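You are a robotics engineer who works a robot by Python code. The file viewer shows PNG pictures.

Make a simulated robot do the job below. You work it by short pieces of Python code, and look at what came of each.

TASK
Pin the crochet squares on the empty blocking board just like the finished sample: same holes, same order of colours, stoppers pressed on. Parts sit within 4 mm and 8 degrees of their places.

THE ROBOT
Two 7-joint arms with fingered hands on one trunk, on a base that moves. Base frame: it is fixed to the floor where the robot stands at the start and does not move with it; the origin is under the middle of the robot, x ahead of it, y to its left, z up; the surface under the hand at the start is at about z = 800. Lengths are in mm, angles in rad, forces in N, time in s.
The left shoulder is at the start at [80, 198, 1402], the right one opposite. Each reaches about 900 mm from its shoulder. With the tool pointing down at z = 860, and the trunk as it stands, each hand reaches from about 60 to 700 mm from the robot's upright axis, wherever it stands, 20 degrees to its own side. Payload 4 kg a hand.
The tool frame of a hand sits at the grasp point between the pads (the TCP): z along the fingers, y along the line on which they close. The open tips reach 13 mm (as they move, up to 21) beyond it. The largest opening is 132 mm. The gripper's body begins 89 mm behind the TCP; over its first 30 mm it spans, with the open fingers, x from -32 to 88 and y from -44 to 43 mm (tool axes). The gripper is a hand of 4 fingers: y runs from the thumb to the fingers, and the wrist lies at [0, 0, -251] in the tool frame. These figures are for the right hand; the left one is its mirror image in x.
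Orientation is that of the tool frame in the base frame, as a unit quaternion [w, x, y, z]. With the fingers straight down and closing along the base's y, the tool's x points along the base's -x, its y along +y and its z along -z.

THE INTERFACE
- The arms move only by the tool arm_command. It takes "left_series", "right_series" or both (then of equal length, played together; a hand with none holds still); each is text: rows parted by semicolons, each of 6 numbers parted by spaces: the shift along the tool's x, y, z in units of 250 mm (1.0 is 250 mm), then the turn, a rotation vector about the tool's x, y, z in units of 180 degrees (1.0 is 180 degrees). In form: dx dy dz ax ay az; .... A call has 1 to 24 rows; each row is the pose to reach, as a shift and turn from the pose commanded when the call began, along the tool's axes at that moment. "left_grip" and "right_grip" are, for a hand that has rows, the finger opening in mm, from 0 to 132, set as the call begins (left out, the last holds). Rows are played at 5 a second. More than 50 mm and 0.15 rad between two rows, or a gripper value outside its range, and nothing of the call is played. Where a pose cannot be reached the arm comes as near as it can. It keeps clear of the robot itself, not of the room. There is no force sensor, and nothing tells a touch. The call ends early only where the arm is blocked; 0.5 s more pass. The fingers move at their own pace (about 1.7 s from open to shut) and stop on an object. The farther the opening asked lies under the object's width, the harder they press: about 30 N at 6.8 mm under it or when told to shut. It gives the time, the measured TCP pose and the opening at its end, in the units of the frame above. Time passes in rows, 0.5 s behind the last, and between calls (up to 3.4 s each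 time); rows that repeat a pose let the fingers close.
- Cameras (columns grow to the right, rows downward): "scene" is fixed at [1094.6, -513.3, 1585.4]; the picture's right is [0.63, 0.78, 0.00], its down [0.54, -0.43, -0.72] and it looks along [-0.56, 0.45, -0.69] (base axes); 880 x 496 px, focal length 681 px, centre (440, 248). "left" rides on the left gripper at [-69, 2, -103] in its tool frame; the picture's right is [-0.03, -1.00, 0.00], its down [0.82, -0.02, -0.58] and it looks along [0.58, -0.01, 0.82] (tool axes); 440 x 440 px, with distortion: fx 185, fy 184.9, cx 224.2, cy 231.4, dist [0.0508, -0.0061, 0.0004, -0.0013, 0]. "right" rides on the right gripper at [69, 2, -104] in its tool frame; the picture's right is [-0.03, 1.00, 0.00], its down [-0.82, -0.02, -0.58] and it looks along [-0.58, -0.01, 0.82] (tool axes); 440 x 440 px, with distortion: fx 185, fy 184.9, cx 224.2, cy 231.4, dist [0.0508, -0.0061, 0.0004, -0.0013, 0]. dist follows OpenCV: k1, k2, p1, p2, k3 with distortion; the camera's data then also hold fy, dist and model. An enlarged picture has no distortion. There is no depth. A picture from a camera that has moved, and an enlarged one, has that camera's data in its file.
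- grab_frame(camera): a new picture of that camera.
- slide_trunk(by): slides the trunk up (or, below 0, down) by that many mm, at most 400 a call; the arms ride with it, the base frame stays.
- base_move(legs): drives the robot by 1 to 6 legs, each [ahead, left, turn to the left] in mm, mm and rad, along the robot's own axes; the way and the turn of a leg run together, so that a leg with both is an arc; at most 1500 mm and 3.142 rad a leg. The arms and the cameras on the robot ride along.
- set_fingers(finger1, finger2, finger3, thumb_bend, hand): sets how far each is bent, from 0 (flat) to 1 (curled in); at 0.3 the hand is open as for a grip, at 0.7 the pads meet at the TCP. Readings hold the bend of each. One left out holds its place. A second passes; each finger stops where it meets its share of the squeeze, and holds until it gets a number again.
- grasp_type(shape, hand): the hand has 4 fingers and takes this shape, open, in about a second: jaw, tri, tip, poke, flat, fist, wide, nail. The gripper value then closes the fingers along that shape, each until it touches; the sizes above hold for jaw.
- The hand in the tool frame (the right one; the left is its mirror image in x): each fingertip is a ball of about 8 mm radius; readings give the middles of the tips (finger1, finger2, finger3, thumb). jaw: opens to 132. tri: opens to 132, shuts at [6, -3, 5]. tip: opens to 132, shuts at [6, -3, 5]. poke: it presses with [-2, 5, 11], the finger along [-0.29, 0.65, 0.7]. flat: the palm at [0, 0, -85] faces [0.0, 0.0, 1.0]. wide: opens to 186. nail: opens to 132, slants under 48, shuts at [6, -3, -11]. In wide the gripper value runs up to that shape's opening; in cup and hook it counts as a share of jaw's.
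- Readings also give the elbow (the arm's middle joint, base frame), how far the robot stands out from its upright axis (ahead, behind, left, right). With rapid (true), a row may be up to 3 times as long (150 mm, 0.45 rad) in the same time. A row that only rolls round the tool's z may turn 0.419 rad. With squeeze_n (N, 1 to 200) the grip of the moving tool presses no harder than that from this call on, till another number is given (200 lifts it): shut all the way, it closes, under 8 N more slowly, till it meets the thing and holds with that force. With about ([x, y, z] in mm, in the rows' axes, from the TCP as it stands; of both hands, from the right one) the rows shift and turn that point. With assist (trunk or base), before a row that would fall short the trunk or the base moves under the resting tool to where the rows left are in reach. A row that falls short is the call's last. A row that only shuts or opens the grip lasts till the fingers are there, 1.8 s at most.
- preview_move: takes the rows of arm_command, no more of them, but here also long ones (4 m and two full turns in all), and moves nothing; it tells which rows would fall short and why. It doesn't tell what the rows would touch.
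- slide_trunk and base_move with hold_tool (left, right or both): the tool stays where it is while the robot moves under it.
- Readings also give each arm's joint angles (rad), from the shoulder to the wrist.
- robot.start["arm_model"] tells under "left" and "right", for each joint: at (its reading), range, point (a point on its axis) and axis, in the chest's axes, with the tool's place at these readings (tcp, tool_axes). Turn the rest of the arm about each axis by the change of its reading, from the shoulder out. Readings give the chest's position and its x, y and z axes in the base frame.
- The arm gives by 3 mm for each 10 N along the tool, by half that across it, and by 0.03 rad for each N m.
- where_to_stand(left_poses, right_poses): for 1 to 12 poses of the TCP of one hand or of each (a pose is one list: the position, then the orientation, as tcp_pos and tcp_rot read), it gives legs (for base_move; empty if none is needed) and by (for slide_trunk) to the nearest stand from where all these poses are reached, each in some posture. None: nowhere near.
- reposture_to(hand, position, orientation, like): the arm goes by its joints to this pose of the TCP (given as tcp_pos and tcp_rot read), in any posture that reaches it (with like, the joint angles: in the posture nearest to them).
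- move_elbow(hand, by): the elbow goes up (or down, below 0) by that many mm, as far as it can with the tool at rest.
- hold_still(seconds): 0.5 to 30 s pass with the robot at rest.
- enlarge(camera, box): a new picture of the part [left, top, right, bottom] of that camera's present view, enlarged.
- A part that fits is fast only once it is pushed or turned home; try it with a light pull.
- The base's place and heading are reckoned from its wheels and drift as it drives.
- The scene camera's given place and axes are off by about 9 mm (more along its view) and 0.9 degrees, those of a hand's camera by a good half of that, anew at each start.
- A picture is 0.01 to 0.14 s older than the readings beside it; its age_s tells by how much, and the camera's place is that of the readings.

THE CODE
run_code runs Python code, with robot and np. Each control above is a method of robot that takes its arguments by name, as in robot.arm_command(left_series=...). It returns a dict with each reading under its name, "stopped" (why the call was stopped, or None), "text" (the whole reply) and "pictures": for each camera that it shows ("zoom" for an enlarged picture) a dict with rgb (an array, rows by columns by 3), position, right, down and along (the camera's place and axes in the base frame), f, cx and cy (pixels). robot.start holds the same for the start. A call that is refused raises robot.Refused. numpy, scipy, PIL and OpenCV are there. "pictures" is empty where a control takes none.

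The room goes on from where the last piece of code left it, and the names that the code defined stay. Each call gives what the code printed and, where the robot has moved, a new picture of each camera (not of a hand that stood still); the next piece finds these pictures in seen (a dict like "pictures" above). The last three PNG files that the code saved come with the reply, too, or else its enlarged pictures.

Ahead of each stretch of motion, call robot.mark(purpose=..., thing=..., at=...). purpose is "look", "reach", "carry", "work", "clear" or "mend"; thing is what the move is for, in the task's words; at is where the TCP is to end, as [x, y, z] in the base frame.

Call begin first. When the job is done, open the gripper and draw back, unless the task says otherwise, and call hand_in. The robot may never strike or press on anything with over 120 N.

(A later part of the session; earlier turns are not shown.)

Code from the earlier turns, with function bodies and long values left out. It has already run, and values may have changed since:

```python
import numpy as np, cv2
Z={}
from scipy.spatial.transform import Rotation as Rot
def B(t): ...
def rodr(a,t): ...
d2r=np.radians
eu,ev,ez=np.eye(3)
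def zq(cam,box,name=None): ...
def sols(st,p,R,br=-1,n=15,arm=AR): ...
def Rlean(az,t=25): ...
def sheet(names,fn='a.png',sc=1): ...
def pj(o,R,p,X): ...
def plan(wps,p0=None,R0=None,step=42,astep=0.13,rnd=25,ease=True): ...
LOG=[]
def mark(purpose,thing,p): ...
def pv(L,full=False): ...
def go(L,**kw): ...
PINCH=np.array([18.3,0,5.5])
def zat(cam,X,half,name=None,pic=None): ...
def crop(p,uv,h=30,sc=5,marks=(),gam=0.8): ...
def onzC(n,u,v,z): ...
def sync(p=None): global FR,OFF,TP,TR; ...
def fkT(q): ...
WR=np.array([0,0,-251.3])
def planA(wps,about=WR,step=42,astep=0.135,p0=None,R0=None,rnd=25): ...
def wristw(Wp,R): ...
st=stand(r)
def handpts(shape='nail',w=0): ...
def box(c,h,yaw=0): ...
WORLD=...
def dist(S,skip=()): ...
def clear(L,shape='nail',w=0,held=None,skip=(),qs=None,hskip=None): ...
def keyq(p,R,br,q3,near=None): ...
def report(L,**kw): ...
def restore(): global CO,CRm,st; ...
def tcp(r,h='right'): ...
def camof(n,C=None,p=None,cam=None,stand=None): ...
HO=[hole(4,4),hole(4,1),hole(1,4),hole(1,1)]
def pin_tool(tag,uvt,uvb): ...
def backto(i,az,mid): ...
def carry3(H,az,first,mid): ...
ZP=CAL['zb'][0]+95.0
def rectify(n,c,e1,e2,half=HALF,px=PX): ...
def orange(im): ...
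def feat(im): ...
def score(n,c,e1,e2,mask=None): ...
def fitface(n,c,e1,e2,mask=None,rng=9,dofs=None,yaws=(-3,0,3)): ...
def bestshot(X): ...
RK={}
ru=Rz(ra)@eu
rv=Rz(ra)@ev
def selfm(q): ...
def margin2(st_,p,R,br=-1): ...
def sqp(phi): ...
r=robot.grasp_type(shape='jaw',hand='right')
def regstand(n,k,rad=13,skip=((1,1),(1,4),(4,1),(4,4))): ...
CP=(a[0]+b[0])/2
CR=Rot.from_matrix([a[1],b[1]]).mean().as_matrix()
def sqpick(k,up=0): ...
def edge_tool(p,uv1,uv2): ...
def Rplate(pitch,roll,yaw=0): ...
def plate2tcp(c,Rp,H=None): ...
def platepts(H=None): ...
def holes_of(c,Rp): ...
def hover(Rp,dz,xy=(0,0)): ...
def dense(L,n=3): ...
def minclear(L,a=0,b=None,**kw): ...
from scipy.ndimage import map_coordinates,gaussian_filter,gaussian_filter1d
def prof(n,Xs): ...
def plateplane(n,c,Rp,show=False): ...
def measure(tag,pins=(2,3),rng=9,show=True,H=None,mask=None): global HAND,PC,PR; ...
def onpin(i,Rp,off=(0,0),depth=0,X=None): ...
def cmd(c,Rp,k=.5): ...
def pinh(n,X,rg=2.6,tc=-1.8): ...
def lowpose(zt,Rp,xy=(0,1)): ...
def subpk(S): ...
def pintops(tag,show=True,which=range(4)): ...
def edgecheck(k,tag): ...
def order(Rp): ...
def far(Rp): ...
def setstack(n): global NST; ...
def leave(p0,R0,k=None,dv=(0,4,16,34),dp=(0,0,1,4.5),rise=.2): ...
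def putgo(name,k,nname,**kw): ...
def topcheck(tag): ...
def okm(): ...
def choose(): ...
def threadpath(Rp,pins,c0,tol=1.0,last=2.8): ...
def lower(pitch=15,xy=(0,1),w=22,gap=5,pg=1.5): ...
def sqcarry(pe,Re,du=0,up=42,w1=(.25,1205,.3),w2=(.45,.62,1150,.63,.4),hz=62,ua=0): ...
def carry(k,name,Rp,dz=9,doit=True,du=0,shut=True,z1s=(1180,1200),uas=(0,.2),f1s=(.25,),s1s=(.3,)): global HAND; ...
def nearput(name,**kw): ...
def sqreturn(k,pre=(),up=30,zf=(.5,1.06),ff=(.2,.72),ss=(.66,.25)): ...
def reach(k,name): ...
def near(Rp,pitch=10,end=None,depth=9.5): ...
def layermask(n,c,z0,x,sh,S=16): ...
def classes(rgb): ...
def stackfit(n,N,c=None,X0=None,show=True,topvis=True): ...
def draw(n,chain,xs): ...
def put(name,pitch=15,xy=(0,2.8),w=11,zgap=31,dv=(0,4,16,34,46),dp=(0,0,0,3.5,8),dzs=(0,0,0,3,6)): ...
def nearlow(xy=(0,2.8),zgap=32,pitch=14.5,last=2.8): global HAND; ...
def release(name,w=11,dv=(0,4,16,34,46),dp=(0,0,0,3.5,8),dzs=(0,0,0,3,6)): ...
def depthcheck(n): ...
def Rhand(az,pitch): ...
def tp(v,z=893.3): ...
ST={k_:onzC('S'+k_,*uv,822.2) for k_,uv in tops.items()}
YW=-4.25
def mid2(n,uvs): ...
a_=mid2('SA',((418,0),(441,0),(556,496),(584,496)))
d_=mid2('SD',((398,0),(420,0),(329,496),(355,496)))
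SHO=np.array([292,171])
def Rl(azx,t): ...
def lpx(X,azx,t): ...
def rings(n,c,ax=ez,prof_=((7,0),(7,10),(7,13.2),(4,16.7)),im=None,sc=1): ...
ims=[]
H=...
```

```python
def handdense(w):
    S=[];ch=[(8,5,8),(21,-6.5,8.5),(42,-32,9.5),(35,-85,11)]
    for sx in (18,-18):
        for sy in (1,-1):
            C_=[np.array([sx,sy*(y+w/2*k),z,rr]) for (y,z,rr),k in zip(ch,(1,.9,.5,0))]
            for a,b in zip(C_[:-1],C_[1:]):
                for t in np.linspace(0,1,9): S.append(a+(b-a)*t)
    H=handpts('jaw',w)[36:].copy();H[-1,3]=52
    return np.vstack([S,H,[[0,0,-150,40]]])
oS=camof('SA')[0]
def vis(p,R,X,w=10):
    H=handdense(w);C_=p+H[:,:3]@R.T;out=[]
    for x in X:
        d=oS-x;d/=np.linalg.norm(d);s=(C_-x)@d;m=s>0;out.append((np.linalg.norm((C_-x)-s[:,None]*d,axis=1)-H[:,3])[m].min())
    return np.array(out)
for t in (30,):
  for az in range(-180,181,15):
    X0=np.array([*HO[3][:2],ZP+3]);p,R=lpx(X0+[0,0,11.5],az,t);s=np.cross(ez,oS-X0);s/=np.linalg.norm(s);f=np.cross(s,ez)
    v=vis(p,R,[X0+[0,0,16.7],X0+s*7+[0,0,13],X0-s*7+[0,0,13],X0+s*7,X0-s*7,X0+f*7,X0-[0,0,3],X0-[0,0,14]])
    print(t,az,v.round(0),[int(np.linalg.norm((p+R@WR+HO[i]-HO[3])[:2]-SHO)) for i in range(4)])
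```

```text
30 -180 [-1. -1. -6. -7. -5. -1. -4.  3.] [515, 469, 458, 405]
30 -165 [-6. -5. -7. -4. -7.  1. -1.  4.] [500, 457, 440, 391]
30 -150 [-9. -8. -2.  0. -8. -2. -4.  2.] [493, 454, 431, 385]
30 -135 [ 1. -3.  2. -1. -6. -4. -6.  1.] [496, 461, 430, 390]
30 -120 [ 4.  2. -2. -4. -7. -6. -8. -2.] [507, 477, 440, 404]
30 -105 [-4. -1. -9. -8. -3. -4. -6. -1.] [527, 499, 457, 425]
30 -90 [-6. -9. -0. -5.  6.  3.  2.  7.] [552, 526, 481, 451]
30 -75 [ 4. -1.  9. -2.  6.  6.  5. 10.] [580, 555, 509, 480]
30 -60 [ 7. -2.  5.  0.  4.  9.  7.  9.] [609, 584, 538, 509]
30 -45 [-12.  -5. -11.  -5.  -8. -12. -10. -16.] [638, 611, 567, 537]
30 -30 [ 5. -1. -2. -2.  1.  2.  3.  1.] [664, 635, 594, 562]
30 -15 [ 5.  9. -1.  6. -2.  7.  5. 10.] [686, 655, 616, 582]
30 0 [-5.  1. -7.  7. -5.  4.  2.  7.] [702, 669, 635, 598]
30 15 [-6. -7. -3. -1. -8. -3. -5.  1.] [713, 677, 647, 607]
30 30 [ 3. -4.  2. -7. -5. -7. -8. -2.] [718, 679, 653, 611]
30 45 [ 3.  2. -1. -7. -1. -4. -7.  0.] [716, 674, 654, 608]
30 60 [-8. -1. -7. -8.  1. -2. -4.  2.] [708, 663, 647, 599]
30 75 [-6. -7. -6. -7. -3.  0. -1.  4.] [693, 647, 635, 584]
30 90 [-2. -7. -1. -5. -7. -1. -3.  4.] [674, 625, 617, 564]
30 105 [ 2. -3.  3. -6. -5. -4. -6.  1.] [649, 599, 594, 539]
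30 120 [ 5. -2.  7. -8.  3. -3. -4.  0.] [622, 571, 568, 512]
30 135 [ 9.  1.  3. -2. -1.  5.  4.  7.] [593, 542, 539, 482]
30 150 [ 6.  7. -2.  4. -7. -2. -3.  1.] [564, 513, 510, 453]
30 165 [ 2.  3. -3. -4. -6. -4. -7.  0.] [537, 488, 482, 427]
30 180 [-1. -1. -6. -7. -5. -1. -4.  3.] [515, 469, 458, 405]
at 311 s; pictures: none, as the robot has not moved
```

```python
def showq(name,p,R):
    for br in (-1,1):
        S=sols(st,p,R,br,30)
        if S:
            S=sorted(S,key=lambda q:q[2]);print(name,br,len(S),'wr',(p+R@WR).round(),*[np.round(S[i],2) for i in sorted(set((0,len(S)//2,len(S)-1)))])
        else: print(name,br,'none')
print(np.array(r['right_joint angles']))
for k_,az,t in (('A',-94,30),('A',86,30),('B',-4,30),('C',-4,33),('D',86,30)): showq(k_+str(az),*lpx([*ST[k_][:2],817],az,t))
for i,az in ((0,-85),(1,-85),(3,-85),(2,-85),(2,135),(3,135),(0,135),(3,-15)): showq('p%d %d'%(i,az),*lpx([*HO[i][:2],ZP+12],az,30))
```

```text
[ 0.8   0.19  0.75  0.34  1.91 -1.84 -1.28]
A-94 -1 30 wr [ 566.   15. 1049.] [ 1.29  0.15 -0.43  2.09  1.62 -2.64 -2.31] [ 1.29 -0.4   0.64  1.47  1.46 -2.46 -2.5 ] [ 1.29 -0.81  1.64  0.53  1.11 -1.95 -2.99]
A-94 1 24 wr [ 566.   15. 1049.] [ 1.29  0.15 -0.43  2.09  2.56  2.64 -1.37] [ 1.29 -0.29  0.42  1.62  2.63  2.54 -1.31] [ 1.29 -0.67  1.21  1.    2.84  2.2  -1.17]
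A86 -1 30 wr [ 582.  240. 1049.] [ 0.55  0.1  -0.43  2.14  0.45 -2.5   1.13] [ 0.55 -0.45  0.64  1.53  0.35 -2.34  1.06] [ 0.55 -0.89  1.64  0.62  0.1  -1.87  0.96]
A86 1 30 wr [ 582.  240. 1049.] [ 0.55  0.1  -0.43  2.14  1.63  2.5   2.31] [ 0.55 -0.45  0.64  1.53  1.75  2.34  2.46] [ 0.55 -0.89  1.64  0.62  2.05  1.87  2.91]
B-4 -1 10 wr [ 562.  -35. 1049.] [ 1.43 -0.49  1.    1.1   0.92 -2.79  2.15] [ 1.43 -0.63  1.35  0.75  0.67 -2.48  1.93] [ 1.43 -0.68  1.64  0.39  0.52 -2.24  1.8 ]
B-4 1 5 wr [ 562.  -35. 1049.] [ 1.43 -0.49  1.    1.1   1.6   2.79  2.83] [ 1.43 -0.55  1.14  0.97  1.73  2.66  2.96] [ 1.43 -0.68  1.64  0.39  2.06  2.24 -2.94]
C-4 -1 9 wr [ 652.  -91. 1042.] [ 1.41  0.02  0.71  0.84  0.92 -2.81  2.18] [ 1.41 -0.06  1.    0.52  0.7  -2.54  1.99] [ 1.41 -0.04  1.28  0.05  0.5  -2.24  1.83]
C-4 1 5 wr [ 652.  -91. 1042.] [1.41 0.02 0.71 0.84 1.57 2.81 2.84] [ 1.41 -0.03  0.85  0.69  1.7   2.67  2.98] [ 1.41 -0.04  1.28  0.05  2.04  2.24 -2.91]
D86 -1 26 wr [ 539. -184. 1049.] [ 1.74  0.49 -0.43  1.67  0.13 -1.57 -0.4 ] [ 1.74  0.05  0.49  1.12  0.09 -1.49 -0.41] [ 1.74 -0.15  1.35  0.12 -0.1  -1.11 -0.41]
D86 1 26 wr [ 539. -184. 1049.] [ 1.74  0.49 -0.43  1.67  2.34  1.57  1.81] [1.74 0.05 0.49 1.12 2.37 1.49 1.86] [ 1.74 -0.15  1.35  0.12  2.44  1.11  2.13]
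p0 -85 -1 19 wr [ 809.  391. 1161.] [ 0.38  0.99 -0.43  1.22  1.13 -1.95 -2.13] [ 0.38  0.68  0.21  0.86  1.11 -1.92 -2.16] [ 0.38  0.59  0.85  0.04  0.98 -1.6  -2.44]
p0 -85 1 none
p1 -85 -1 22 wr [ 809.  313. 1161.] [ 0.52  0.89 -0.43  1.4   1.27 -2.15 -2.1 ] [ 0.52  0.52  0.35  0.94  1.23 -2.09 -2.15] [ 0.52  0.4   1.07  0.04  1.04 -1.72 -2.49]
p1 -85 1 none
p3 -85 -1 28 wr [ 731.  313. 1161.] [ 0.47  0.65 -0.43  1.8   1.41 -2.35 -1.85] [ 0.47  0.17  0.57  1.21  1.32 -2.23 -1.96] [ 0.47 -0.07  1.5   0.16  1.06 -1.77 -2.39]
p3 -85 1 14 wr [ 731.  313. 1161.] [ 0.47  0.65 -0.43  1.8   2.8   2.35 -0.45] [ 0.47  0.4   0.07  1.55  2.8   2.34 -0.45] [ 0.47  0.2   0.49  1.26  2.85  2.25 -0.42]
p2 -85 -1 26 wr [ 731.  391. 1161.] [ 0.32  0.74 -0.43  1.66  1.24 -2.16 -1.88] [ 0.32  0.29  0.49  1.11  1.18 -2.07 -1.96] [ 0.32  0.11  1.35  0.09  0.99 -1.65 -2.32]
p2 -85 1 none
p2 135 -1 21 wr [ 641.  583. 1161.] [-0.08  0.9  -0.43  1.38  0.33 -2.35  0.8 ] [-0.08  0.56  0.28  0.98  0.3  -2.3   0.78] [-0.08  0.41  1.    0.14  0.11 -1.94  0.71]
p2 135 1 21 wr [ 641.  583. 1161.] [-0.08  0.9  -0.43  1.38  1.72  2.35  2.19] [-0.08  0.56  0.28  0.98  1.76  2.3   2.25] [-0.08  0.41  1.    0.14  1.99  1.94  2.59]
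p3 135 -1 27 wr [ 641.  505. 1161.] [ 0.03  0.72 -0.43  1.7   0.4  -2.46  0.72] [ 0.03  0.27  0.49  1.15  0.33 -2.36  0.68] [ 0.03  0.07  1.42  0.05  0.07 -1.86  0.58]
p3 135 1 27 wr [ 641.  505. 1161.] [ 0.03  0.72 -0.43  1.7   1.63  2.46  1.95] [0.03 0.27 0.49 1.15 1.71 2.36 2.06] [0.03 0.07 1.42 0.05 2.03 1.86 2.54]
p0 135 -1 13 wr [ 719.  583. 1161.] [ 0.02  1.14 -0.43  0.93  0.13 -1.98  0.6 ] [ 0.02  0.93 -0.01  0.72  0.13 -1.98  0.6 ] [ 0.02  0.83  0.42  0.25  0.04 -1.81  0.58]
p0 135 1 13 wr [ 719.  583. 1161.] [ 0.02  1.14 -0.43  0.93  1.97  1.98  2.44] [ 0.02  0.93 -0.01  0.72  1.97  1.98  2.44] [0.02 0.83 0.42 0.25 2.05 1.81 2.59]
p3 -15 -1 4 wr [ 830.  396. 1161.] [ 0.39  0.76  0.28  0.6   1.59 -2.8  -2.72] [ 0.39  0.73  0.42  0.44  1.46 -2.66 -2.86] [ 0.39  0.73  0.49  0.34  1.39 -2.58 -2.94]
p3 -15 1 5 wr [ 830.  396. 1161.] [ 0.39  0.76  0.28  0.6   2.25  2.8  -2.06] [ 0.39  0.73  0.42  0.44  2.37  2.66 -1.95] [ 0.39  0.73  0.57  0.21  2.5   2.49 -1.84]
at 311 s; pictures: none, as the robot has not moved
```

```python
from scipy.spatial import ConvexHull
from scipy.optimize import least_squares
SP=[7.0,13.3,3.6,16.7]
def sil(n,c,ax,sp=None,cam=None):
    R_,h1,r2,h2=sp or SP;e1=np.cross(ax,[.3,1,.1]);e1/=np.linalg.norm(e1);e2=np.cross(ax,e1);a=np.linspace(0,2*np.pi,120,endpoint=False)[:,None]
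    P=np.vstack([c+ax*h+rr*(np.cos(a)*e1+np.sin(a)*e2) for rr,h in ((R_,0),(R_,h1),(r2,h2))]);uv=pj(*(cam or camof(n)),Z[n],P);h=ConvexHull(uv);return uv[h.vertices],h.equations
def edgepts(n,V,rg,N=140):
    Vc=np.vstack([V,V[:1]]);s=np.r_[0,np.cumsum(np.linalg.norm(np.diff(Vc,axis=0),axis=1))];t=np.linspace(0,s[-1],N,endpoint=False)
    f=lambda t:np.stack([np.interp(t%s[-1],s,Vc[:,k]) for k in (0,1)],1);P=f(t);T_=f(t+1)-f(t-1);T_/=np.linalg.norm(T_,axis=1)[:,None];Nn=np.stack([T_[:,1],-T_[:,0]],1)
    if ((P-V.mean(0))*Nn).sum()<0: Nn=-Nn
    d=np.arange(-rg-3,rg+3.01,.25);g=np.sqrt(Z[n]['rgb'].astype(float)+4);X=P[:,None]+d[None,:,None]*Nn[:,None]-.5
    pr=np.mean([np.stack([map_coordinates(g[...,k],[X[...,1]+o*T_[:,1:2],X[...,0]+o*T_[:,0:1]],order=1,mode='nearest') for k in range(3)],-1) for o in (-1,0,1)],0)
    G=gaussian_filter1d(pr,3,axis=1,order=1);teal=np.clip(-(G[...,1]-G[...,0]),0,None);m=(np.linalg.norm(G,axis=2)*.5+teal)*(np.abs(d)<=rg)*np.exp(-.5*(d/rg)**2);i=m.argmax(1);k=np.arange(N)
    ins=pr[k,np.maximum(i-10,0)];out=pr[k,np.minimum(i+10,len(d)-1)]
    ok=(m[k,i]>.05)&(ins[:,1]>ins[:,0]*1.04)&(ins[:,1]>ins[:,2]*.93)&~((out.max(1)<9.5)&(np.ptp(out,axis=1)<.9))
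    return (P+d[i][:,None]*Nn)[ok]
def sdist(E,eq): return (E@eq[:,:2].T+eq[:,2]).max(1)
def fitstop(views,c,ax=ez,free=False,prior=None,rgs=(12,6,3,2),shape=False,show=True):
    """views: [(name,cam or None)]; returns the bottom's centre and the axis"""
    c=np.array(c,float);ax0=np.array(ax,float);e1=np.cross(ax0,[.3,1,.1]);e1/=np.linalg.norm(e1);e2=np.cross(ax0,e1);x=np.r_[c,0,0,SP];sp0=np.array(SP)
    def par(x):
        a=ax0+e1*x[3]/57.3+e2*x[4]/57.3;return x[:3],a/np.linalg.norm(a),list(x[5:])
    for rg in rgs:
        E=[edgepts(n,sil(n,*par(x),cam)[0],rg) for n,cam in views]
        def res(x):
            o=[sdist(e,sil(n,*par(x),cam)[1]) for (n,cam),e in zip(views,E)];o=np.concatenate(o);s=max(.5,rg/4);o=np.sign(o)*np.sqrt(np.log1p((o/s)**2))
            return np.r_[o,x[3:5]*(.1 if free else 50),(x[5:]-sp0)*(np.array([300,.3,.3,.3]) if shape else 300),prior(x[:3]) if prior else []]
        x=least_squares(res,x,diff_step=None,x_scale=1,method='lm').x
    c,ax,sp=par(x);ims=[];inf=[]
    for (n,cam),e in zip(views,E):
        V,eq=sil(n,c,ax,sp,cam);d=sdist(e,eq);inf.append((len(e),round(float(np.median(np.abs(d))),2)));m=V.mean(0);h=int(np.ptp(V,axis=0).max()*.85);sc=400/(2*h);im=crop(Z[n],m,h,sc,gam=.6);x0=np.round(m)-h
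        cv2.polylines(im,[np.round((V-x0)*sc*16-8).astype(np.int32)],True,(255,0,0),1,cv2.LINE_AA,4)
        for q in e: cv2.circle(im,tuple(np.round((q-x0)*sc).astype(int).tolist()),1,(255,255,0),-1)
        ims.append(im)
    fitstop.ims=ims
    if show: print('fit',c.round(2),'tilt',np.degrees(ax[:2]).round(1),inf,np.round(sp,2) if shape else '')
    return c,ax
ims=[]
for n,uv in dict(stB2=(178,238),stC2=(216,252),stA1=(216,219)).items():
    c=onzC(n,*uv,822.2)-[0,0,16.7];fitstop([(n,None)],c,shape=n!='stA1');ims+=fitstop.ims
sheet(ims,'a.png');ims=[]
for k_ in 'AD': fitstop([('S'+k_,None)],ST[k_]-[0,0,16.7],rgs=(4,2,2),shape=True,prior=lambda c:[(c[2]-805.5)*10]);ims+=fitstop.ims
for uv in ((402,197),(672,143),(278,20)):
    c=onzC('smp',*uv,924.9)-[0,0,16.7];fitstop([('smp',None)],c,rgs=(4,2,2),shape=True,prior=lambda c:[(c[2]-908.2)*10]);ims+=fitstop.ims
sheet(ims[:4],'b.png')
```

```text
fit [453.4  -29.9  808.27] tilt [-0.  0.] [(94, 0.14)] [ 7.   13.18  3.6  16.7 ]
fit [530.16 -85.64 804.78] tilt [ 0. -0.] [(71, 0.03)] [ 7.   13.29  3.6  16.7 ]
fit [576.23 125.06 805.11] tilt [-0.  0.] [(129, 0.14)] 
fit [574.09 127.57 805.49] tilt [-0. -0.] [(140, 0.02)] [ 7.   13.16  3.6  16.7 ]
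fit [ 530.81 -296.02  805.49] tilt [ 0. -0.] [(140, 0.24)] [ 7.   13.46  3.6  16.7 ]
fit [508.73 368.71 908.21] tilt [0. 0.] [(121, 0.07)] [ 7.   12.91  3.94 16.67]
fit [507.65 446.68 908.19] tilt [0. 0.] [(137, 0.15)] [ 7.   13.06  3.53 16.93]
fit [430.63 367.84 908.18] tilt [-0. -0.] [(135, 0.19)] [ 7.   13.29  3.63 16.7 ]
at 311 s; pictures: a.png, b.png
```

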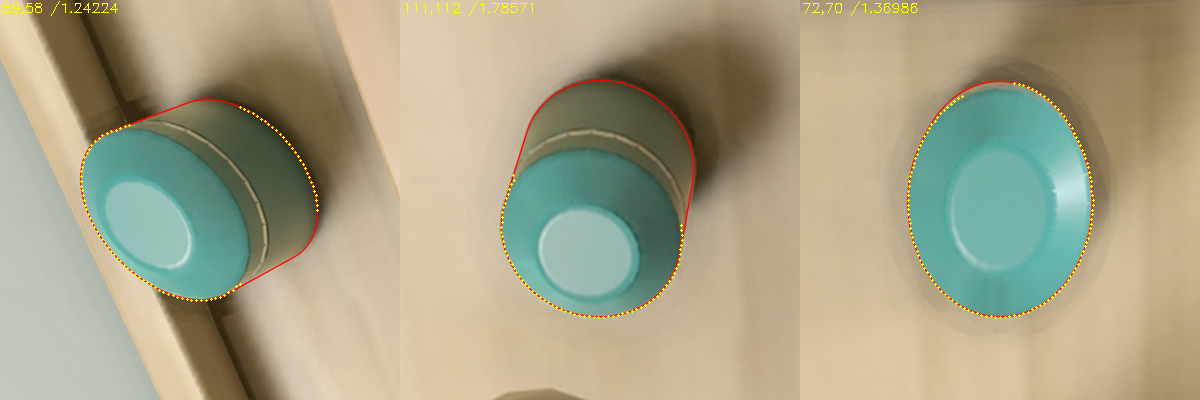

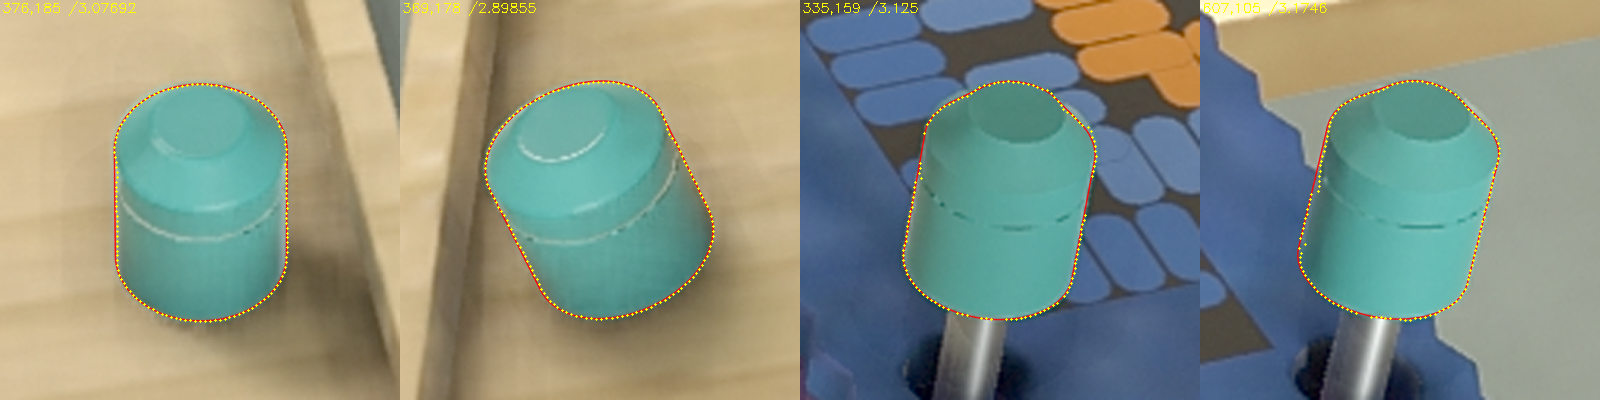

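```python
SP=[7.0,13.15,3.7,16.8]
STH=dict(A=np.array([576.1,125.3]),B=np.array([452.2,-30.0]),C=np.array([530.3,-85.0]),D=np.array([532.8,-297.0]))
ZG=817.0
setstack(12)
def toA(az=86,t=36,up=18):
    pe,Re=lpx([*STH['A'],ZG+up],az,t);pre=[(CP+[0,-d,z],CR) for d,z in ((6,0),(22,2))];p0,R0=pre[-1]
    Rv=rodr(ru,-d2r(0))@Rl(az,0)
    def mid(pitch,ro):
        Rs=rodr(ru,d2r(90-pitch))@Rv;Rfull=rodr(ru,d2r(76))@Rv;return Rs@Rot.from_rotvec(Rot.from_matrix(Rfull.T@R0).as_rotvec()*ro).as_matrix()
    W=[(*wristw([735,145,1035],mid(36,.68)),50),(*wristw([668,175,1135],mid(78,.2)),60),(*wristw((pe+Re@WR)+[22,-22,62],mid(90+t-10,0)),30),(pe,Re)]
    return pre+planA(W,p0=p0,R0=R0,step=50,astep=.17)
L=toA();report(L,shape='jaw',w=22);print(len(L),pv(L))
```

```text
[ 0.81  0.29  0.62  0.29  1.91 -1.82 -1.37] [761. 401. 906.] wr [761. 157. 967.] az 90 pitch 14 (5, 'mystack')
[ 0.85  0.29  0.63  0.28  1.91 -1.87 -1.36] [761. 385. 908.] wr [761. 141. 969.] az 90 pitch 14 (21, 'mystack')
[ 0.84  0.22  0.71  0.3   1.85 -1.83 -1.26] [760. 382. 905.] wr [757. 142. 979.] az 89 pitch 17 (25, 'mystack')
[ 0.84  0.13  0.84  0.31  1.74 -1.79 -1.08] [757. 374. 899.] wr [751. 143. 996.] az 88 pitch 23 (26, 'mystack')
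[ 0.84  0.04  0.97  0.32  1.64 -1.78 -0.91] [750. 365. 895.] wr [ 743.  144. 1013.] az 88 pitch 28 (30, 'mystack')
[ 0.84 -0.06  1.1   0.33  1.55 -1.8  -0.72] [738. 356. 894.] wr [ 734.  147. 1033.] az 89 pitch 34 (35, 'mystack')
[ 0.83 -0.13  1.2   0.34  1.43 -1.77 -0.56] [734. 343. 888.] wr [ 725.  150. 1048.] az 87 pitch 40 (43, 'mystack')
[ 0.82 -0.21  1.28  0.36  1.31 -1.73 -0.42] [733. 327. 881.] wr [ 717.  153. 1062.] az 85 pitch 46 (49, 'table')
[ 0.81 -0.28  1.38  0.38  1.18 -1.72 -0.27] [727. 309. 877.] wr [ 707.  158. 1077.] az 83 pitch 53 (47, 'table')
[ 0.8  -0.37  1.47  0.4   1.07 -1.73 -0.1 ] [716. 289. 876.] wr [ 697.  162. 1092.] az 81 pitch 59 (49, 'table')
[ 0.79 -0.44  1.56  0.4   0.96 -1.76  0.06] [702. 269. 875.] wr [ 686.  168. 1105.] az 81 pitch 66 (50, 'table')
[ 0.77 -0.51  1.63  0.42  0.87 -1.81  0.23] [685. 248. 875.] wr [ 676.  174. 1115.] az 84 pitch 73 (53, 'table')
[ 0.75 -0.58  1.62  0.54  0.79 -1.91  0.42] [667. 227. 875.] wr [ 665.  182. 1122.] az 88 pitch 80 (56, 'table')
[ 0.72 -0.65  1.63  0.63  0.66 -1.94  0.54] [655. 201. 876.] wr [ 651.  194. 1127.] az 65 pitch 88 (60, 'table')
[ 0.68 -0.71  1.63  0.7   0.53 -1.97  0.66] [641. 177. 876.] wr [ 638.  207. 1125.] az -84 pitch 83 (54, 'rimL')
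[ 0.63 -0.77  1.63  0.75  0.41 -2.02  0.79] [624. 155. 878.] wr [ 624.  221. 1121.] az -90 pitch 75 (53, 'stA')
[ 0.59 -0.81  1.63  0.77  0.3  -2.08  0.92] [607. 131. 884.] wr [ 613.  233. 1114.] az -93 pitch 66 (44, 'stA')
[ 0.52 -0.83  1.57  0.76  0.17 -2.07  1.03] [584. 119. 864.] wr [ 594.  253. 1077.] az -94 pitch 58 (20, 'stA')
[ 0.49 -0.82  1.53  0.73  0.11 -2.06  1.07] [575. 114. 850.] wr [ 586.  261. 1054.] az -94 pitch 54 (8, 'stA')
19 every row is in reach
at 311 s; pictures: scene
```

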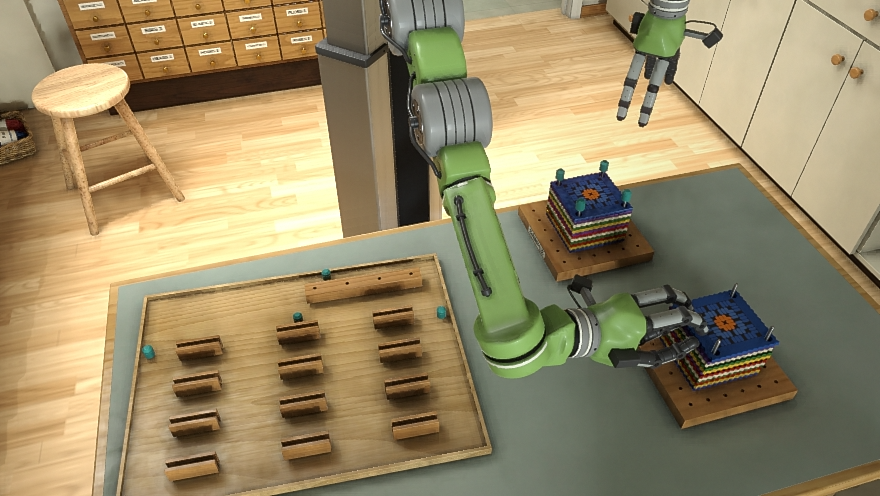

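```python
for i in range(4):
  X0=np.array([*HO[i][:2],ZP+3]);s=np.cross(ez,oS-X0);s/=np.linalg.norm(s);f=np.cross(s,ez);print('pin',i,'scene az',np.degrees(np.arctan2(*(oS-X0)[1::-1])).round()+180)
  for t in (30,35):
    for az in (125,130,135,140,145):
        p,R=lpx(X0+[0,0,11.5],az,t)
        v=vis(p,R,[X0+[0,0,16.7],X0+s*7+[0,0,13],X0-s*7+[0,0,13],X0+f*7,X0+(f+s)*5,X0+(f-s)*5,X0-[0,0,3],X0-[0,0,14]],w=11)
        print('  ',t,az,v.round(0),int(np.linalg.norm((p+R@WR)[:2]-SHO)),len(sols(st,p+[0,0,25],R,-1,30)))
pg,Rg=lpx([*STH['A'],ZG],86,35);L=toA(t=35);print(pv(L+[(pg,Rg)]))
```

```text
pin 0 scene az 127.0
   30 125 [9. 0. 4. 5. 0. 2. 5. 7.] 612 10
   30 130 [ 9.  4.  0.  4.  3. -0.  4.  7.] 603 13
   30 135 [ 8.  5. -1.  2.  6. -3.  1.  4.] 593 15
   30 140 [ 6.  7. -1. -1.  3. -6. -2.  2.] 583 17
   30 145 [ 5.  7. -1. -4.  0. -6. -5. -0.] 573 18
   35 125 [7. 1. 2. 6. 2. 4. 5. 9.] 616 8
   35 130 [7. 2. 0. 6. 4. 1. 5. 9.] 604 12
   35 135 [ 5.  4. -1.  3.  7. -1.  2.  7.] 593 15
   35 140 [ 4.  5. -2.  1.  4. -3. -1.  5.] 581 16
   35 145 [ 3.  5. -3. -1.  2. -4. -3.  3.] 570 18
pin 1 scene az 131.0
   30 125 [ 9. -1.  6.  2. -3.  4.  2.  4.] 561 20
   30 130 [11.  2.  4.  5.  0.  1.  5.  6.] 551 21
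   30 135 [10.  5.  0.  4.  3. -1.  3.  5.] 542 22
   30 140 [ 9.  7. -1.  1.  5. -4.  1.  2.] 532 23
   30 145 [ 8.  8. -1. -2.  2. -7. -2. -0.] 523 24
   35 125 [ 7. -1.  4.  3. -2.  5.  2.  6.] 563 19
   35 130 [9. 2. 3. 6. 1. 2. 5. 8.] 551 20
   35 135 [ 8.  3.  0.  5.  4. -0.  4.  7.] 540 22
   35 140 [ 6.  5. -1.  2.  6. -3.  1.  4.] 528 23
   35 145 [ 5.  6. -1. -1.  3. -5. -2.  2.] 517 24
pin 2 scene az 132.0
   30 125 [ 7. -1.  4.  3. -2.  6.  2.  6.] 559 20
   30 130 [9. 2. 3. 6. 1. 3. 5. 8.] 549 21
   30 135 [ 8.  3.  0.  5.  4. -0.  4.  8.] 539 22
   30 140 [ 7.  5. -1.  2.  6. -3.  1.  5.] 529 23
   30 145 [ 5.  7. -1. -1.  3. -5. -2.  3.] 520 24
   35 125 [ 5. -1.  3.  5.  0.  7.  3.  9.] 564 19
   35 130 [ 7. -0.  1.  7.  3.  4.  6. 11.] 553 20
   35 135 [ 6.  1. -1.  7.  5.  2.  5. 10.] 541 22
   35 140 [ 5.  3. -2.  4.  7. -0.  3.  8.] 530 23
   35 145 [ 3.  5. -3.  2.  5. -2.  0.  6.] 518 24
pin 3 scene az 136.0
   30 125 [ 7. -1.  6. -0. -5.  4. -1.  2.] 502 26
   30 130 [ 8. -1.  5.  3. -2.  5.  2.  5.] 492 27
   30 135 [10.  2.  4.  6.  1.  2.  5.  8.] 482 27
   30 140 [ 9.  4.  0.  4.  3. -1.  3.  6.] 473 28
   30 145 [ 8.  6. -1.  1.  5. -4.  1.  3.] 463 29
   35 125 [ 5. -1.  5.  2. -3.  5.  0.  5.] 505 25
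   35 130 [ 6. -1.  3.  4. -1.  6.  3.  7.] 494 26
   35 135 [ 8.  1.  2.  7.  2.  3.  6. 10.] 482 27
   35 140 [7. 2. 0. 5. 5. 1. 4. 8.] 471 28
   35 145 [ 5.  4. -1.  3.  6. -2.  1.  6.] 459 29
every row is in reach
at 311 s; pictures: scene
```

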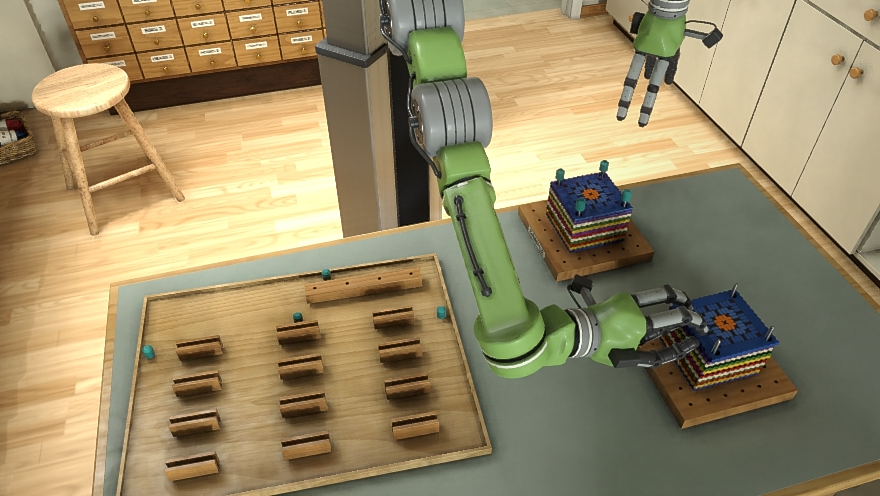

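```python
AZP={0:131,1:132,2:133,3:137};TL=35
def lookstop(tag,cguess,free=False,ax=ez,prior=None,half=24,rgs=(25,12,6,3,2)):
    sync();zat('right',np.array(cguess)+[0,0,6],half,tag,pic=FR)
    return fitstop([(tag,None)],cguess,ax,free=free,prior=prior,rgs=rgs)
L=toA(t=TL);c=minclear(L,2,shape='jaw',w=22);print(c);assert c[0]>=6
mark('reach','stopper',L[-1][0]);go(L,grip=22,rapid=True)
cA,_=lookstop('s1',[*STH['A'],805.5],prior=lambda c:[(c[2]-805.5)*.3]);print('pinch now',TP+TR@PINCH,OFF);sheet(fitstop.ims,'a.png')
pintops('P1');topcheck('d1s')
```

```text
(8, 'stA')
t 314.9 stop stopped in row 16 (right hand): the arm was blocked (arm near the robot's body); the commanded pose is now the measured one cmd [575.27 113.49 850.  ] err [83.86 94.92 30.3 ] ang [693.59   6.35 244.22] w 20.8 q [ 0.74 -0.67  1.67  0.68  0.77 -2.04  0.56]
time: 314.9
left_tcp_pos: [525.8, 385.4, 972.8]
left_tcp_rot: [-0.001, -0.192, 0.981, 0.0]
left_gripper_width: 131.9
left_shape: jaw
left_bend: [0.3, 0.3, 0.3, 0.3]
left_fingertips: [[-17.5, 73.9, 5.5], [18.0, 73.6, 5.3], [17.1, -74.3, 4.7], [-17.5, -73.7, 5.3]]
left_joint angles: [-0.463, -0.623, 1.522, 1.164, 1.829, 2.878, -2.421]
left_elbow: [240.8, 410.3, 1114.1]
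right_tcp_pos: [687.8, -61.5, 880.3]
right_tcp_rot: [-0.013, 0.781, 0.623, 0.041]
right_gripper_width: 20.8
right_shape: jaw
right_bend: [0.63, 0.64, 0.63, 0.63]
right_fingertips: [[18.0, 19.5, 6.2], [-18.4, 18.1, 5.7], [-18.5, -19.4, 5.3], [18.2, -18.8, 4.5]]
right_joint angles: [0.738, -0.665, 1.665, 0.684, 0.768, -2.042, 0.56
Traceback (most recent call last):
  File "code187", line 6, in <module>
    mark('reach','stopper',L[-1][0]);go(L,grip=22,rapid=True)
                                     ~~^^^^^^^^^^^^^^^^^^^^^^
  File "code31", line 12, in go
    return play(L,**kw)
  File "code26", line 40, in play
    if r['stopped'] or np.linalg.norm(p-CP)>8: print(r['text'][:700]);raise RuntimeError('stopped')
                                                                      ^^^^^^^^^^^^^^^^^^^^^^^^^^^^^
RuntimeError: stopped
at 315 s; pictures: scene, right
```

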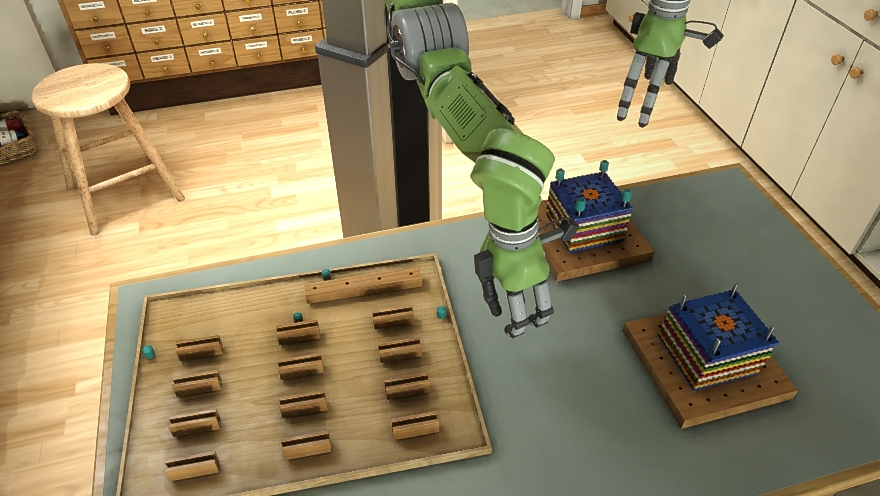

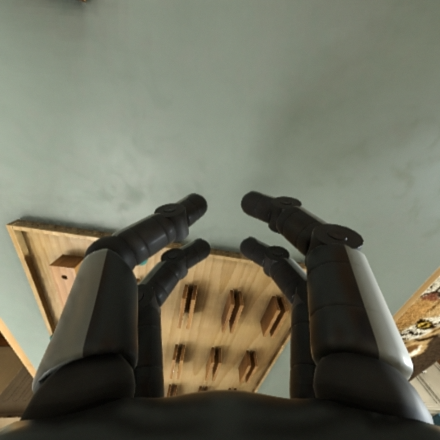

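```python
print(r['text'][700:1400])
CP,CR=tcp(r);print(CP,CR)
q0=np.array(r['right_joint angles']);print([x.round() for x in fkT(q0)[2]])
print([(l[2]['time'],np.array(l[2]['right_joint angles']).round(2).tolist(),l[2]['stopped']) for l in LOG if l[2]['stopped']])
Q=np.array([l[2]['right_joint angles'] for l in LOG]);m=Q[:,1]<-.35;print(np.unique(Q[m][:,:4].round(1),axis=0))
pe,Re=lpx([*STH['A'],ZG+18],86,TL)
for q in sorted(sols(st,pe,Re,-1,12),key=lambda q:q[2]): print(np.round(q,2),[x.round() for x in fkT(q)[2][2:5]])
```

```text
5]
right_elbow: [384.0, 25.3, 1133.0]
right joints allow a turn about the tool's z of: [2.443, -4.189]
trunk travel left (down, up): [-734.0, 106.0]
robot x, y, heading: [184.8, 197.3, 0.384]
stands out: [482.0, 275.0, 316.0, 499.0]
chest position: [185.7, 199.8, 1325.0]
chest axes: [[0.9266, 0.3759, -0.0017], [-0.3759, 0.9266, 0.0013], [0.0021, -0.0006, 1.0]]
stopped in row 16 (right hand): the arm was blocked (arm near the robot's body); the commanded pose is now the measured one
[659.13 208.41 880.3 ] [[-0.17  0.98  0.02]
 [ 0.98  0.17  0.08]
 [ 0.08  0.03 -1.  ]]
[array([ 288.,  170., 1450.]), array([ 288.,  170., 1350.]), array([ 185.,  165., 1217.]), array([ 346.,  172., 1157.]), array([ 447.,  177., 1132.]), array([ 653.,  187., 1156.]), array([ 654.,  193., 1086.])]
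[(314.9, [0.74, -0.66, 1.66, 0.68, 0.77, -2.04, 0.56], "stopped in row 16 (right hand): the arm was blocked (arm near the robot's body); the commanded pose is now the measured one")]
[[-0.4 -0.4 -0.   1.5]
 [-0.3 -0.4 -0.   1.5]
 [-0.3 -0.4 -0.   1.6]
 [-0.2 -0.4 -0.   1.5]
 [-0.2 -0.4  0.   1.6]
 [-0.1 -0.4  0.   1.5]
 [ 0.  -0.4  0.   1.5]
 [ 0.4 -0.4  0.6  1.5]
 [ 0.6 -0.5  1.   1. ]
 [ 0.6 -0.5  1.1  0.9]
 [ 0.6 -0.4  1.   0.9]
 [ 0.7 -0.7  1.4  1.4]
 [ 0.7 -0.7  1.7  0.7]
 [ 1.1 -0.8  1.4  1.3]
 [ 1.1 -0.6  1.4  1. ]
 [ 1.4 -1.1  1.3  1.6]
 [ 1.4 -1.1  1.4  1.6]
 [ 1.4 -1.   1.2  1.6]
 [ 1.4 -0.4  1.3  0.8]
 [ 1.4 -0.4  1.4  0.8]
 [ 1.5 -0.5  1.2  1.2]]
[ 0.5   0.13 -0.43  2.14  0.46 -2.63  1.23] [array([ 309.,  176., 1183.]), array([ 293.,  171., 1012.]), array([ 393.,  200., 1002.])]
[ 0.5   0.03 -0.25  2.05  0.47 -2.65  1.24] [array([ 294.,  171., 1182.]), array([ 294.,  171., 1010.]), array([ 393.,  201., 1001.])]
[ 0.5  -0.06 -0.06  1.95  0.47 -2.64  1.24] [array([ 278.,  167., 1182.]), array([ 293.,  171., 1011.]), array([ 393.,  200., 1001.])]
[ 0.5  -0.16  0.13  1.85  0.45 -2.61  1.22] [array([ 263.,  162., 1184.]), array([ 293.,  171., 1015.]), array([ 392.,  200., 1004.])]
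[ 0.5  -0.26  0.32  1.74  0.42 -2.57  1.2 ] [array([ 248.,  158., 1187.]), array([ 292.,  171., 1022.]), array([ 391.,  200., 1009.])]
[ 0.5  -0.36  0.51  1.61  0.38 -2.51  1.18] [array([ 233.,  153., 1192.]), array([ 291.,  170., 1032.]), array([ 390.,  200., 1015.])]
[ 0.5  -0.45  0.7   1.48  0.34 -2.44  1.15] [array([ 218.,  149., 1198.]), array([ 290.,  170., 1044.]), array([ 388.,  199., 1024.])]
[ 0.5  -0.55  0.88  1.34  0.29 -2.37  1.12] [array([ 205.,  145., 1206.]), array([ 290.,  170., 1060.]), array([ 387.,  199., 1034.])]
[ 0.5  -0.64  1.07  1.18  0.24 -2.28  1.1 ] [array([ 192.,  141., 1215.]), array([ 291.,  170., 1077.]), array([ 386.,  199., 1046.])]
[ 0.5  -0.73  1.26  1.02  0.19 -2.19  1.08] [array([ 181.,  138., 1224.]), array([ 293.,  171., 1098.]), array([ 386.,  198., 1060.])]
[ 0.5  -0.8   1.45  0.83  0.14 -2.09  1.06] [array([ 173.,  135., 1233.]), array([ 297.,  172., 1120.]), array([ 387.,  199., 1075.])]
[ 0.5  -0.86  1.64  0.62  0.09 -1.98  1.05] [array([ 166.,  134., 1240.]), array([ 303.,  174., 1145.]), array([ 389.,  199., 1093.])]
at 315 s; pictures: none, as the robot has not moved
```

```python
restore()
def quatB(R):
    Rb=np.stack([B(R[:,k])-B(np.zeros(3)) for k in range(3)],1);q=Rot.from_matrix(Rb).as_quat();return [float(x) for x in (q[3],*q[:3])]
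print(quatB(CR),r['right_tcp_rot'],B(CP),r['right_tcp_pos'])
qe=keyq(pe,Re,-1,.6);print(qe)
for s in np.linspace(0,1,11):
    q=q0+(qe-q0)*s;p,R,_=fkT(q);print(q.round(2),p.round(),clear([(p,R)],shape='jaw',w=22,qs=[q]))
```

```text
[-0.013056814380015548, 0.7801651289650564, 0.6240931505314542, 0.04098329665737273] [-0.013, 0.781, 0.623, 0.041] [688.5 -62.1 880.3] [687.8, -61.5, 880.3]
[ 0.5  -0.38  0.57  1.65  0.47 -2.64  1.23]
[ 0.74 -0.66  1.66  0.68  0.77 -2.04  0.56] [658. 208. 880.] [(63, 'table')]
[ 0.71 -0.64  1.56  0.78  0.74 -2.1   0.63] [650. 201. 868.] [(53, 'table')]
[ 0.69 -0.61  1.45  0.88  0.71 -2.16  0.7 ] [642. 192. 858.] [(42, 'table')]
[ 0.67 -0.58  1.34  0.97  0.68 -2.22  0.77] [634. 184. 850.] [(32, 'table')]
[ 0.64 -0.55  1.23  1.07  0.65 -2.28  0.83] [626. 174. 844.] [(24, 'rimL')]
[ 0.62 -0.52  1.12  1.17  0.62 -2.34  0.9 ] [618. 165. 839.] [(17, 'rimL')]
[ 0.59 -0.49  1.01  1.26  0.59 -2.4   0.97] [610. 155. 837.] [(12, 'stA')]
[ 0.57 -0.46  0.9   1.36  0.56 -2.46  1.03] [601. 144. 837.] [(10, 'stA')]
[ 0.55 -0.44  0.79  1.45  0.53 -2.52  1.1 ] [593. 134. 839.] [(6, 'rimL')]
[ 0.52 -0.41  0.68  1.55  0.5  -2.58  1.17] [584. 124. 843.] [(1, 'stA')]
[ 0.5  -0.38  0.57  1.65  0.47 -2.64  1.23] [575. 113. 850.] [(8, 'stA')]
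at 315 s; pictures: none, as the robot has not moved
```

```python
def repost(p,R,q3=.6,w=22,held=None,need=20,do=True,skip=()):
    global CP,CR,r
    q0=np.array(r['right_joint angles']);qe=keyq(p,R,-1,q3);cs=[]
    for s in np.linspace(0,1,25):
        q=q0+(qe-q0)*s;pp,RR,_=fkT(q);cs.append(clear([(pp,RR)],shape='jaw',w=w,qs=[q],held=held,skip=skip)[0])
    c=min(cs[2:],key=lambda x:min(x[0],x[2] if held is not None else 99));print('joints',qe.round(2),'clear',c)
    if not do: return c
    assert min(c[0],c[2] if held is not None else 99)>=need
    r=robot.reposture_to(hand='right',position=[float(x) for x in B(p)],orientation=quatB(R),like=[float(x) for x in qe]);CP,CR=p,R;LOG.append((CP,CR,r));restore()
    pm,Rm=tcp(r);print('t',r['time'],r['stopped'],'err',pm-p,Rot.from_matrix(Rm@R.T).as_rotvec()*1000,np.array(r['right_joint angles']),r['chest position'])
    if r['stopped']: raise RuntimeError(r['stopped'])
ph,Rh=lpx([*STH['A'],ZG+50],86,TL)
mark('mend','stopper',ph);repost(ph,Rh,q3=.55)
cA,_=lookstop('s1',[*STH['A'],805.5],prior=lambda c:[(c[2]-805.5)*.3]);print('pinch now',TP+TR@PINCH,OFF);sheet(fitstop.ims,'a.png')
pintops('P1');topcheck('d1s')
```

```text
joints [ 0.5  -0.44  0.71  1.63  0.6  -2.81  1.34] clear (28, 'stA')
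t 316.2 stopped (right hand): the arm was blocked (arm near the robot's body); the commanded pose is now the measured one err [ 60.81  72.61 -18.8 ] [521.26  65.93 178.51] [ 0.68 -0.7   1.66  0.67  0.61 -2.08  0.67] [185.2, 199.9, 1325.0]
Traceback (most recent call last):
  File "code190", line 13, in <module>
    mark('mend','stopper',ph);repost(ph,Rh,q3=.55)
                              ~~~~~~^^^^^^^^^^^^^^
  File "code190", line 11, in repost
    if r['stopped']: raise RuntimeError(r['stopped'])
                     ^^^^^^^^^^^^^^^^^^^^^^^^^^^^^^^^
RuntimeError: stopped (right hand): the arm was blocked (arm near the robot's body); the commanded pose is now the measured one
at 316 s; pictures: scene, right
```

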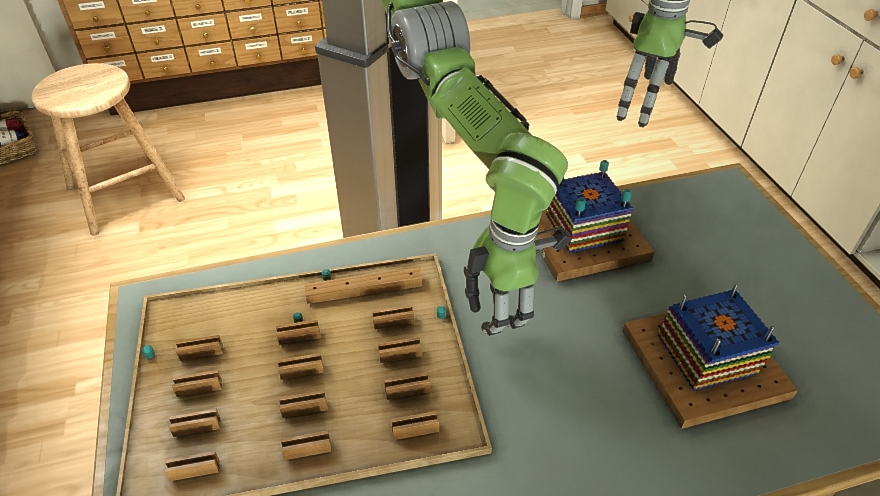

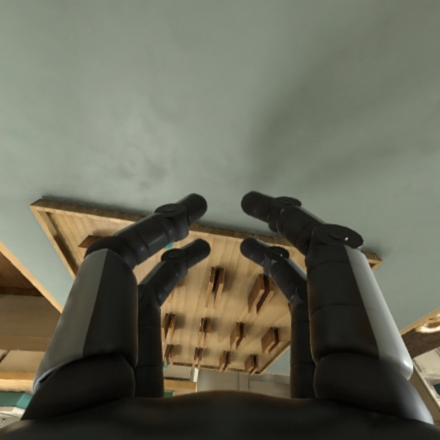

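```python
CP,CR=tcp(r);print(r['text'][560:1500])
zq('scene',[290,0,610,180],'elb')
q0=np.array(r['right_joint angles']);print([x.round() for x in fkT(q0)[2]])
for l in LOG:
    q=np.array(l[2]['right_joint angles'])
    if q[1]<-.45: print(l[2]['time'],q.round(2),l[2]['chest position'],l[2]['robot x, y, heading'],l[2]['stopped'])
print(pv(plan([(ph,Rh)]),True)[:900])
```

```text
.5, 6.2], [-18.4, 18.1, 5.7], [-18.5, -19.4, 5.3], [18.2, -18.8, 4.5]]
right_joint angles: [0.675, -0.702, 1.663, 0.674, 0.613, -2.075, 0.674]
right_elbow: [378.9, 33.6, 1131.3]
trunk travel left (down, up): [-734.0, 106.0]
robot x, y, heading: [184.8, 197.3, 0.384]
stands out: [482.0, 275.0, 316.0, 487.0]
chest position: [185.2, 199.9, 1325.0]
chest axes: [[0.9266, 0.376, -0.0014], [-0.376, 0.9266, 0.0011], [0.0017, -0.0005, 1.0]]
stopped (right hand): the arm was blocked (arm near the robot's body); the commanded pose is now the measured one
[array([ 289.,  170., 1425.]), array([ 289.,  170., 1325.]), array([ 181.,  158., 1197.]), array([ 338.,  176., 1130.]), array([ 437.,  187., 1100.]), array([ 643.,  209., 1114.]), array([ 641.,  203., 1044.])]
8.0 [ 0.68 -0.69  1.39  1.39  2.15  2.67 -0.38] [184.6, 200.0, 1361.6] [180.1, 200.2, 0.389] None
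10.6 [ 1.42 -1.08  1.37  1.58  2.43  2.61 -1.32] [184.2, 199.9, 1356.7] [180.1, 200.2, 0.389] None
11.7 [ 1.43 -1.01  1.25  1.59  2.5   2.52 -1.26] [184.2, 199.9, 1356.7] [180.1, 200.2, 0.389] None
13.0 [ 1.43 -1.01  1.25  1.59  2.49  2.51 -1.26] [184.2, 199.9, 1356.7] [180.1, 200.2, 0.389] None
14.4 [ 1.42 -1.08  1.38  1.59  2.41  2.63 -1.33] [184.3, 199.9, 1356.7] [180.1, 200.2, 0.389] None
15.6 [ 1.43 -0.99  1.21  1.6   2.51  2.49 -1.25] [184.2, 199.9, 1356.7] [180.1, 200.2, 0.389] None
16.7 [ 1.43 -0.99  1.21  1.6   2.51  2.49 -1.25] [184.2, 199.9, 1356.7] [180.1, 200.2, 0.389] None
17.7 [ 1.43 -1.    1.24  1.6   2.49  2.52 -1.27] [184.2, 199.9, 1356.7] [180.1, 200.2, 0.389] None
19.7 [ 1.43 -1.06  1.34  1.59  2.42  2.61 -1.32] [184.3, 199.8, 1356.7] [180.1, 200.2, 0.389] None
43.7 [ 0.56 -0.46  1.05  0.95  0.6  -1.87 -1.54] [186.1, 200.4, 1381.2] [180.1, 200.2, 0.389] None
46.1 [ 0.56 -0.46  1.05  0.95  0.59 -1.86 -1.55] [185.0, 199.1, 1381.6] [180.1, 200.2, 0.389] None
161.0 [ 1.05 -0.6   1.39  1.03  0.72 -2.26  0.59] [184.3, 199.1, 1342.0] [184.9, 197.3, 0.384] None
162.6 [ 1.05 -0.6   1.39  1.03  0.72 -2.26  0.59] [184.4, 199.1, 1342.0] [184.9, 197.3, 0.384] None
176.7 [ 1.09 -0.82  1.36  1.35  0.78 -2.37  0.63] [185.3, 199.5, 1333.7] [184.9, 197.3, 0.384] None
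178.2 [ 1.09 -0.82  1.36  1.35  0.78 -2.37  0.62] [185.4, 199.5, 1333.7] [184.9, 197.3, 0.384] None
191.9 [ 1.48 -0.5   1.2   1.23  0.81 -2.38  0.24] [185.0, 199.1, 1331.4] [184.9, 197.3, 0.384] None
193.6 [ 1.48 -0.5   1.2   1.23  0.81 -2.38  0.24] [185.1, 199.0, 1331.4] [184.9, 197.3, 0.384] None
314.9 [ 0.74 -0.66  1.66  0.68  0.77 -2.04  0.56] [185.7, 199.8, 1325.0] [184.8, 197.3, 0.384] stopped in row 16 (right hand): the arm was blocked (arm near the robot's body); the commanded pose is now the measured one
316.2 [ 0.68 -0.7   1.66  0.67  0.61 -2.08  0.67] [185.2, 199.9, 1325.0] [184.8, 197.3, 0.384] stopped (right hand): the arm was blocked (arm near the robot's body); the commanded pose is now the measured one
every row is in reach
right fingertips at the last pose, as now bent (base frame): [[594.0, -115.0, 866.0], [580.0, -141.0, 887.0], [547.0, -124.0, 887.0], [561.0, -97.0, 867.0]]
at 316 s; pictures: scene, 985_zoom.png
```

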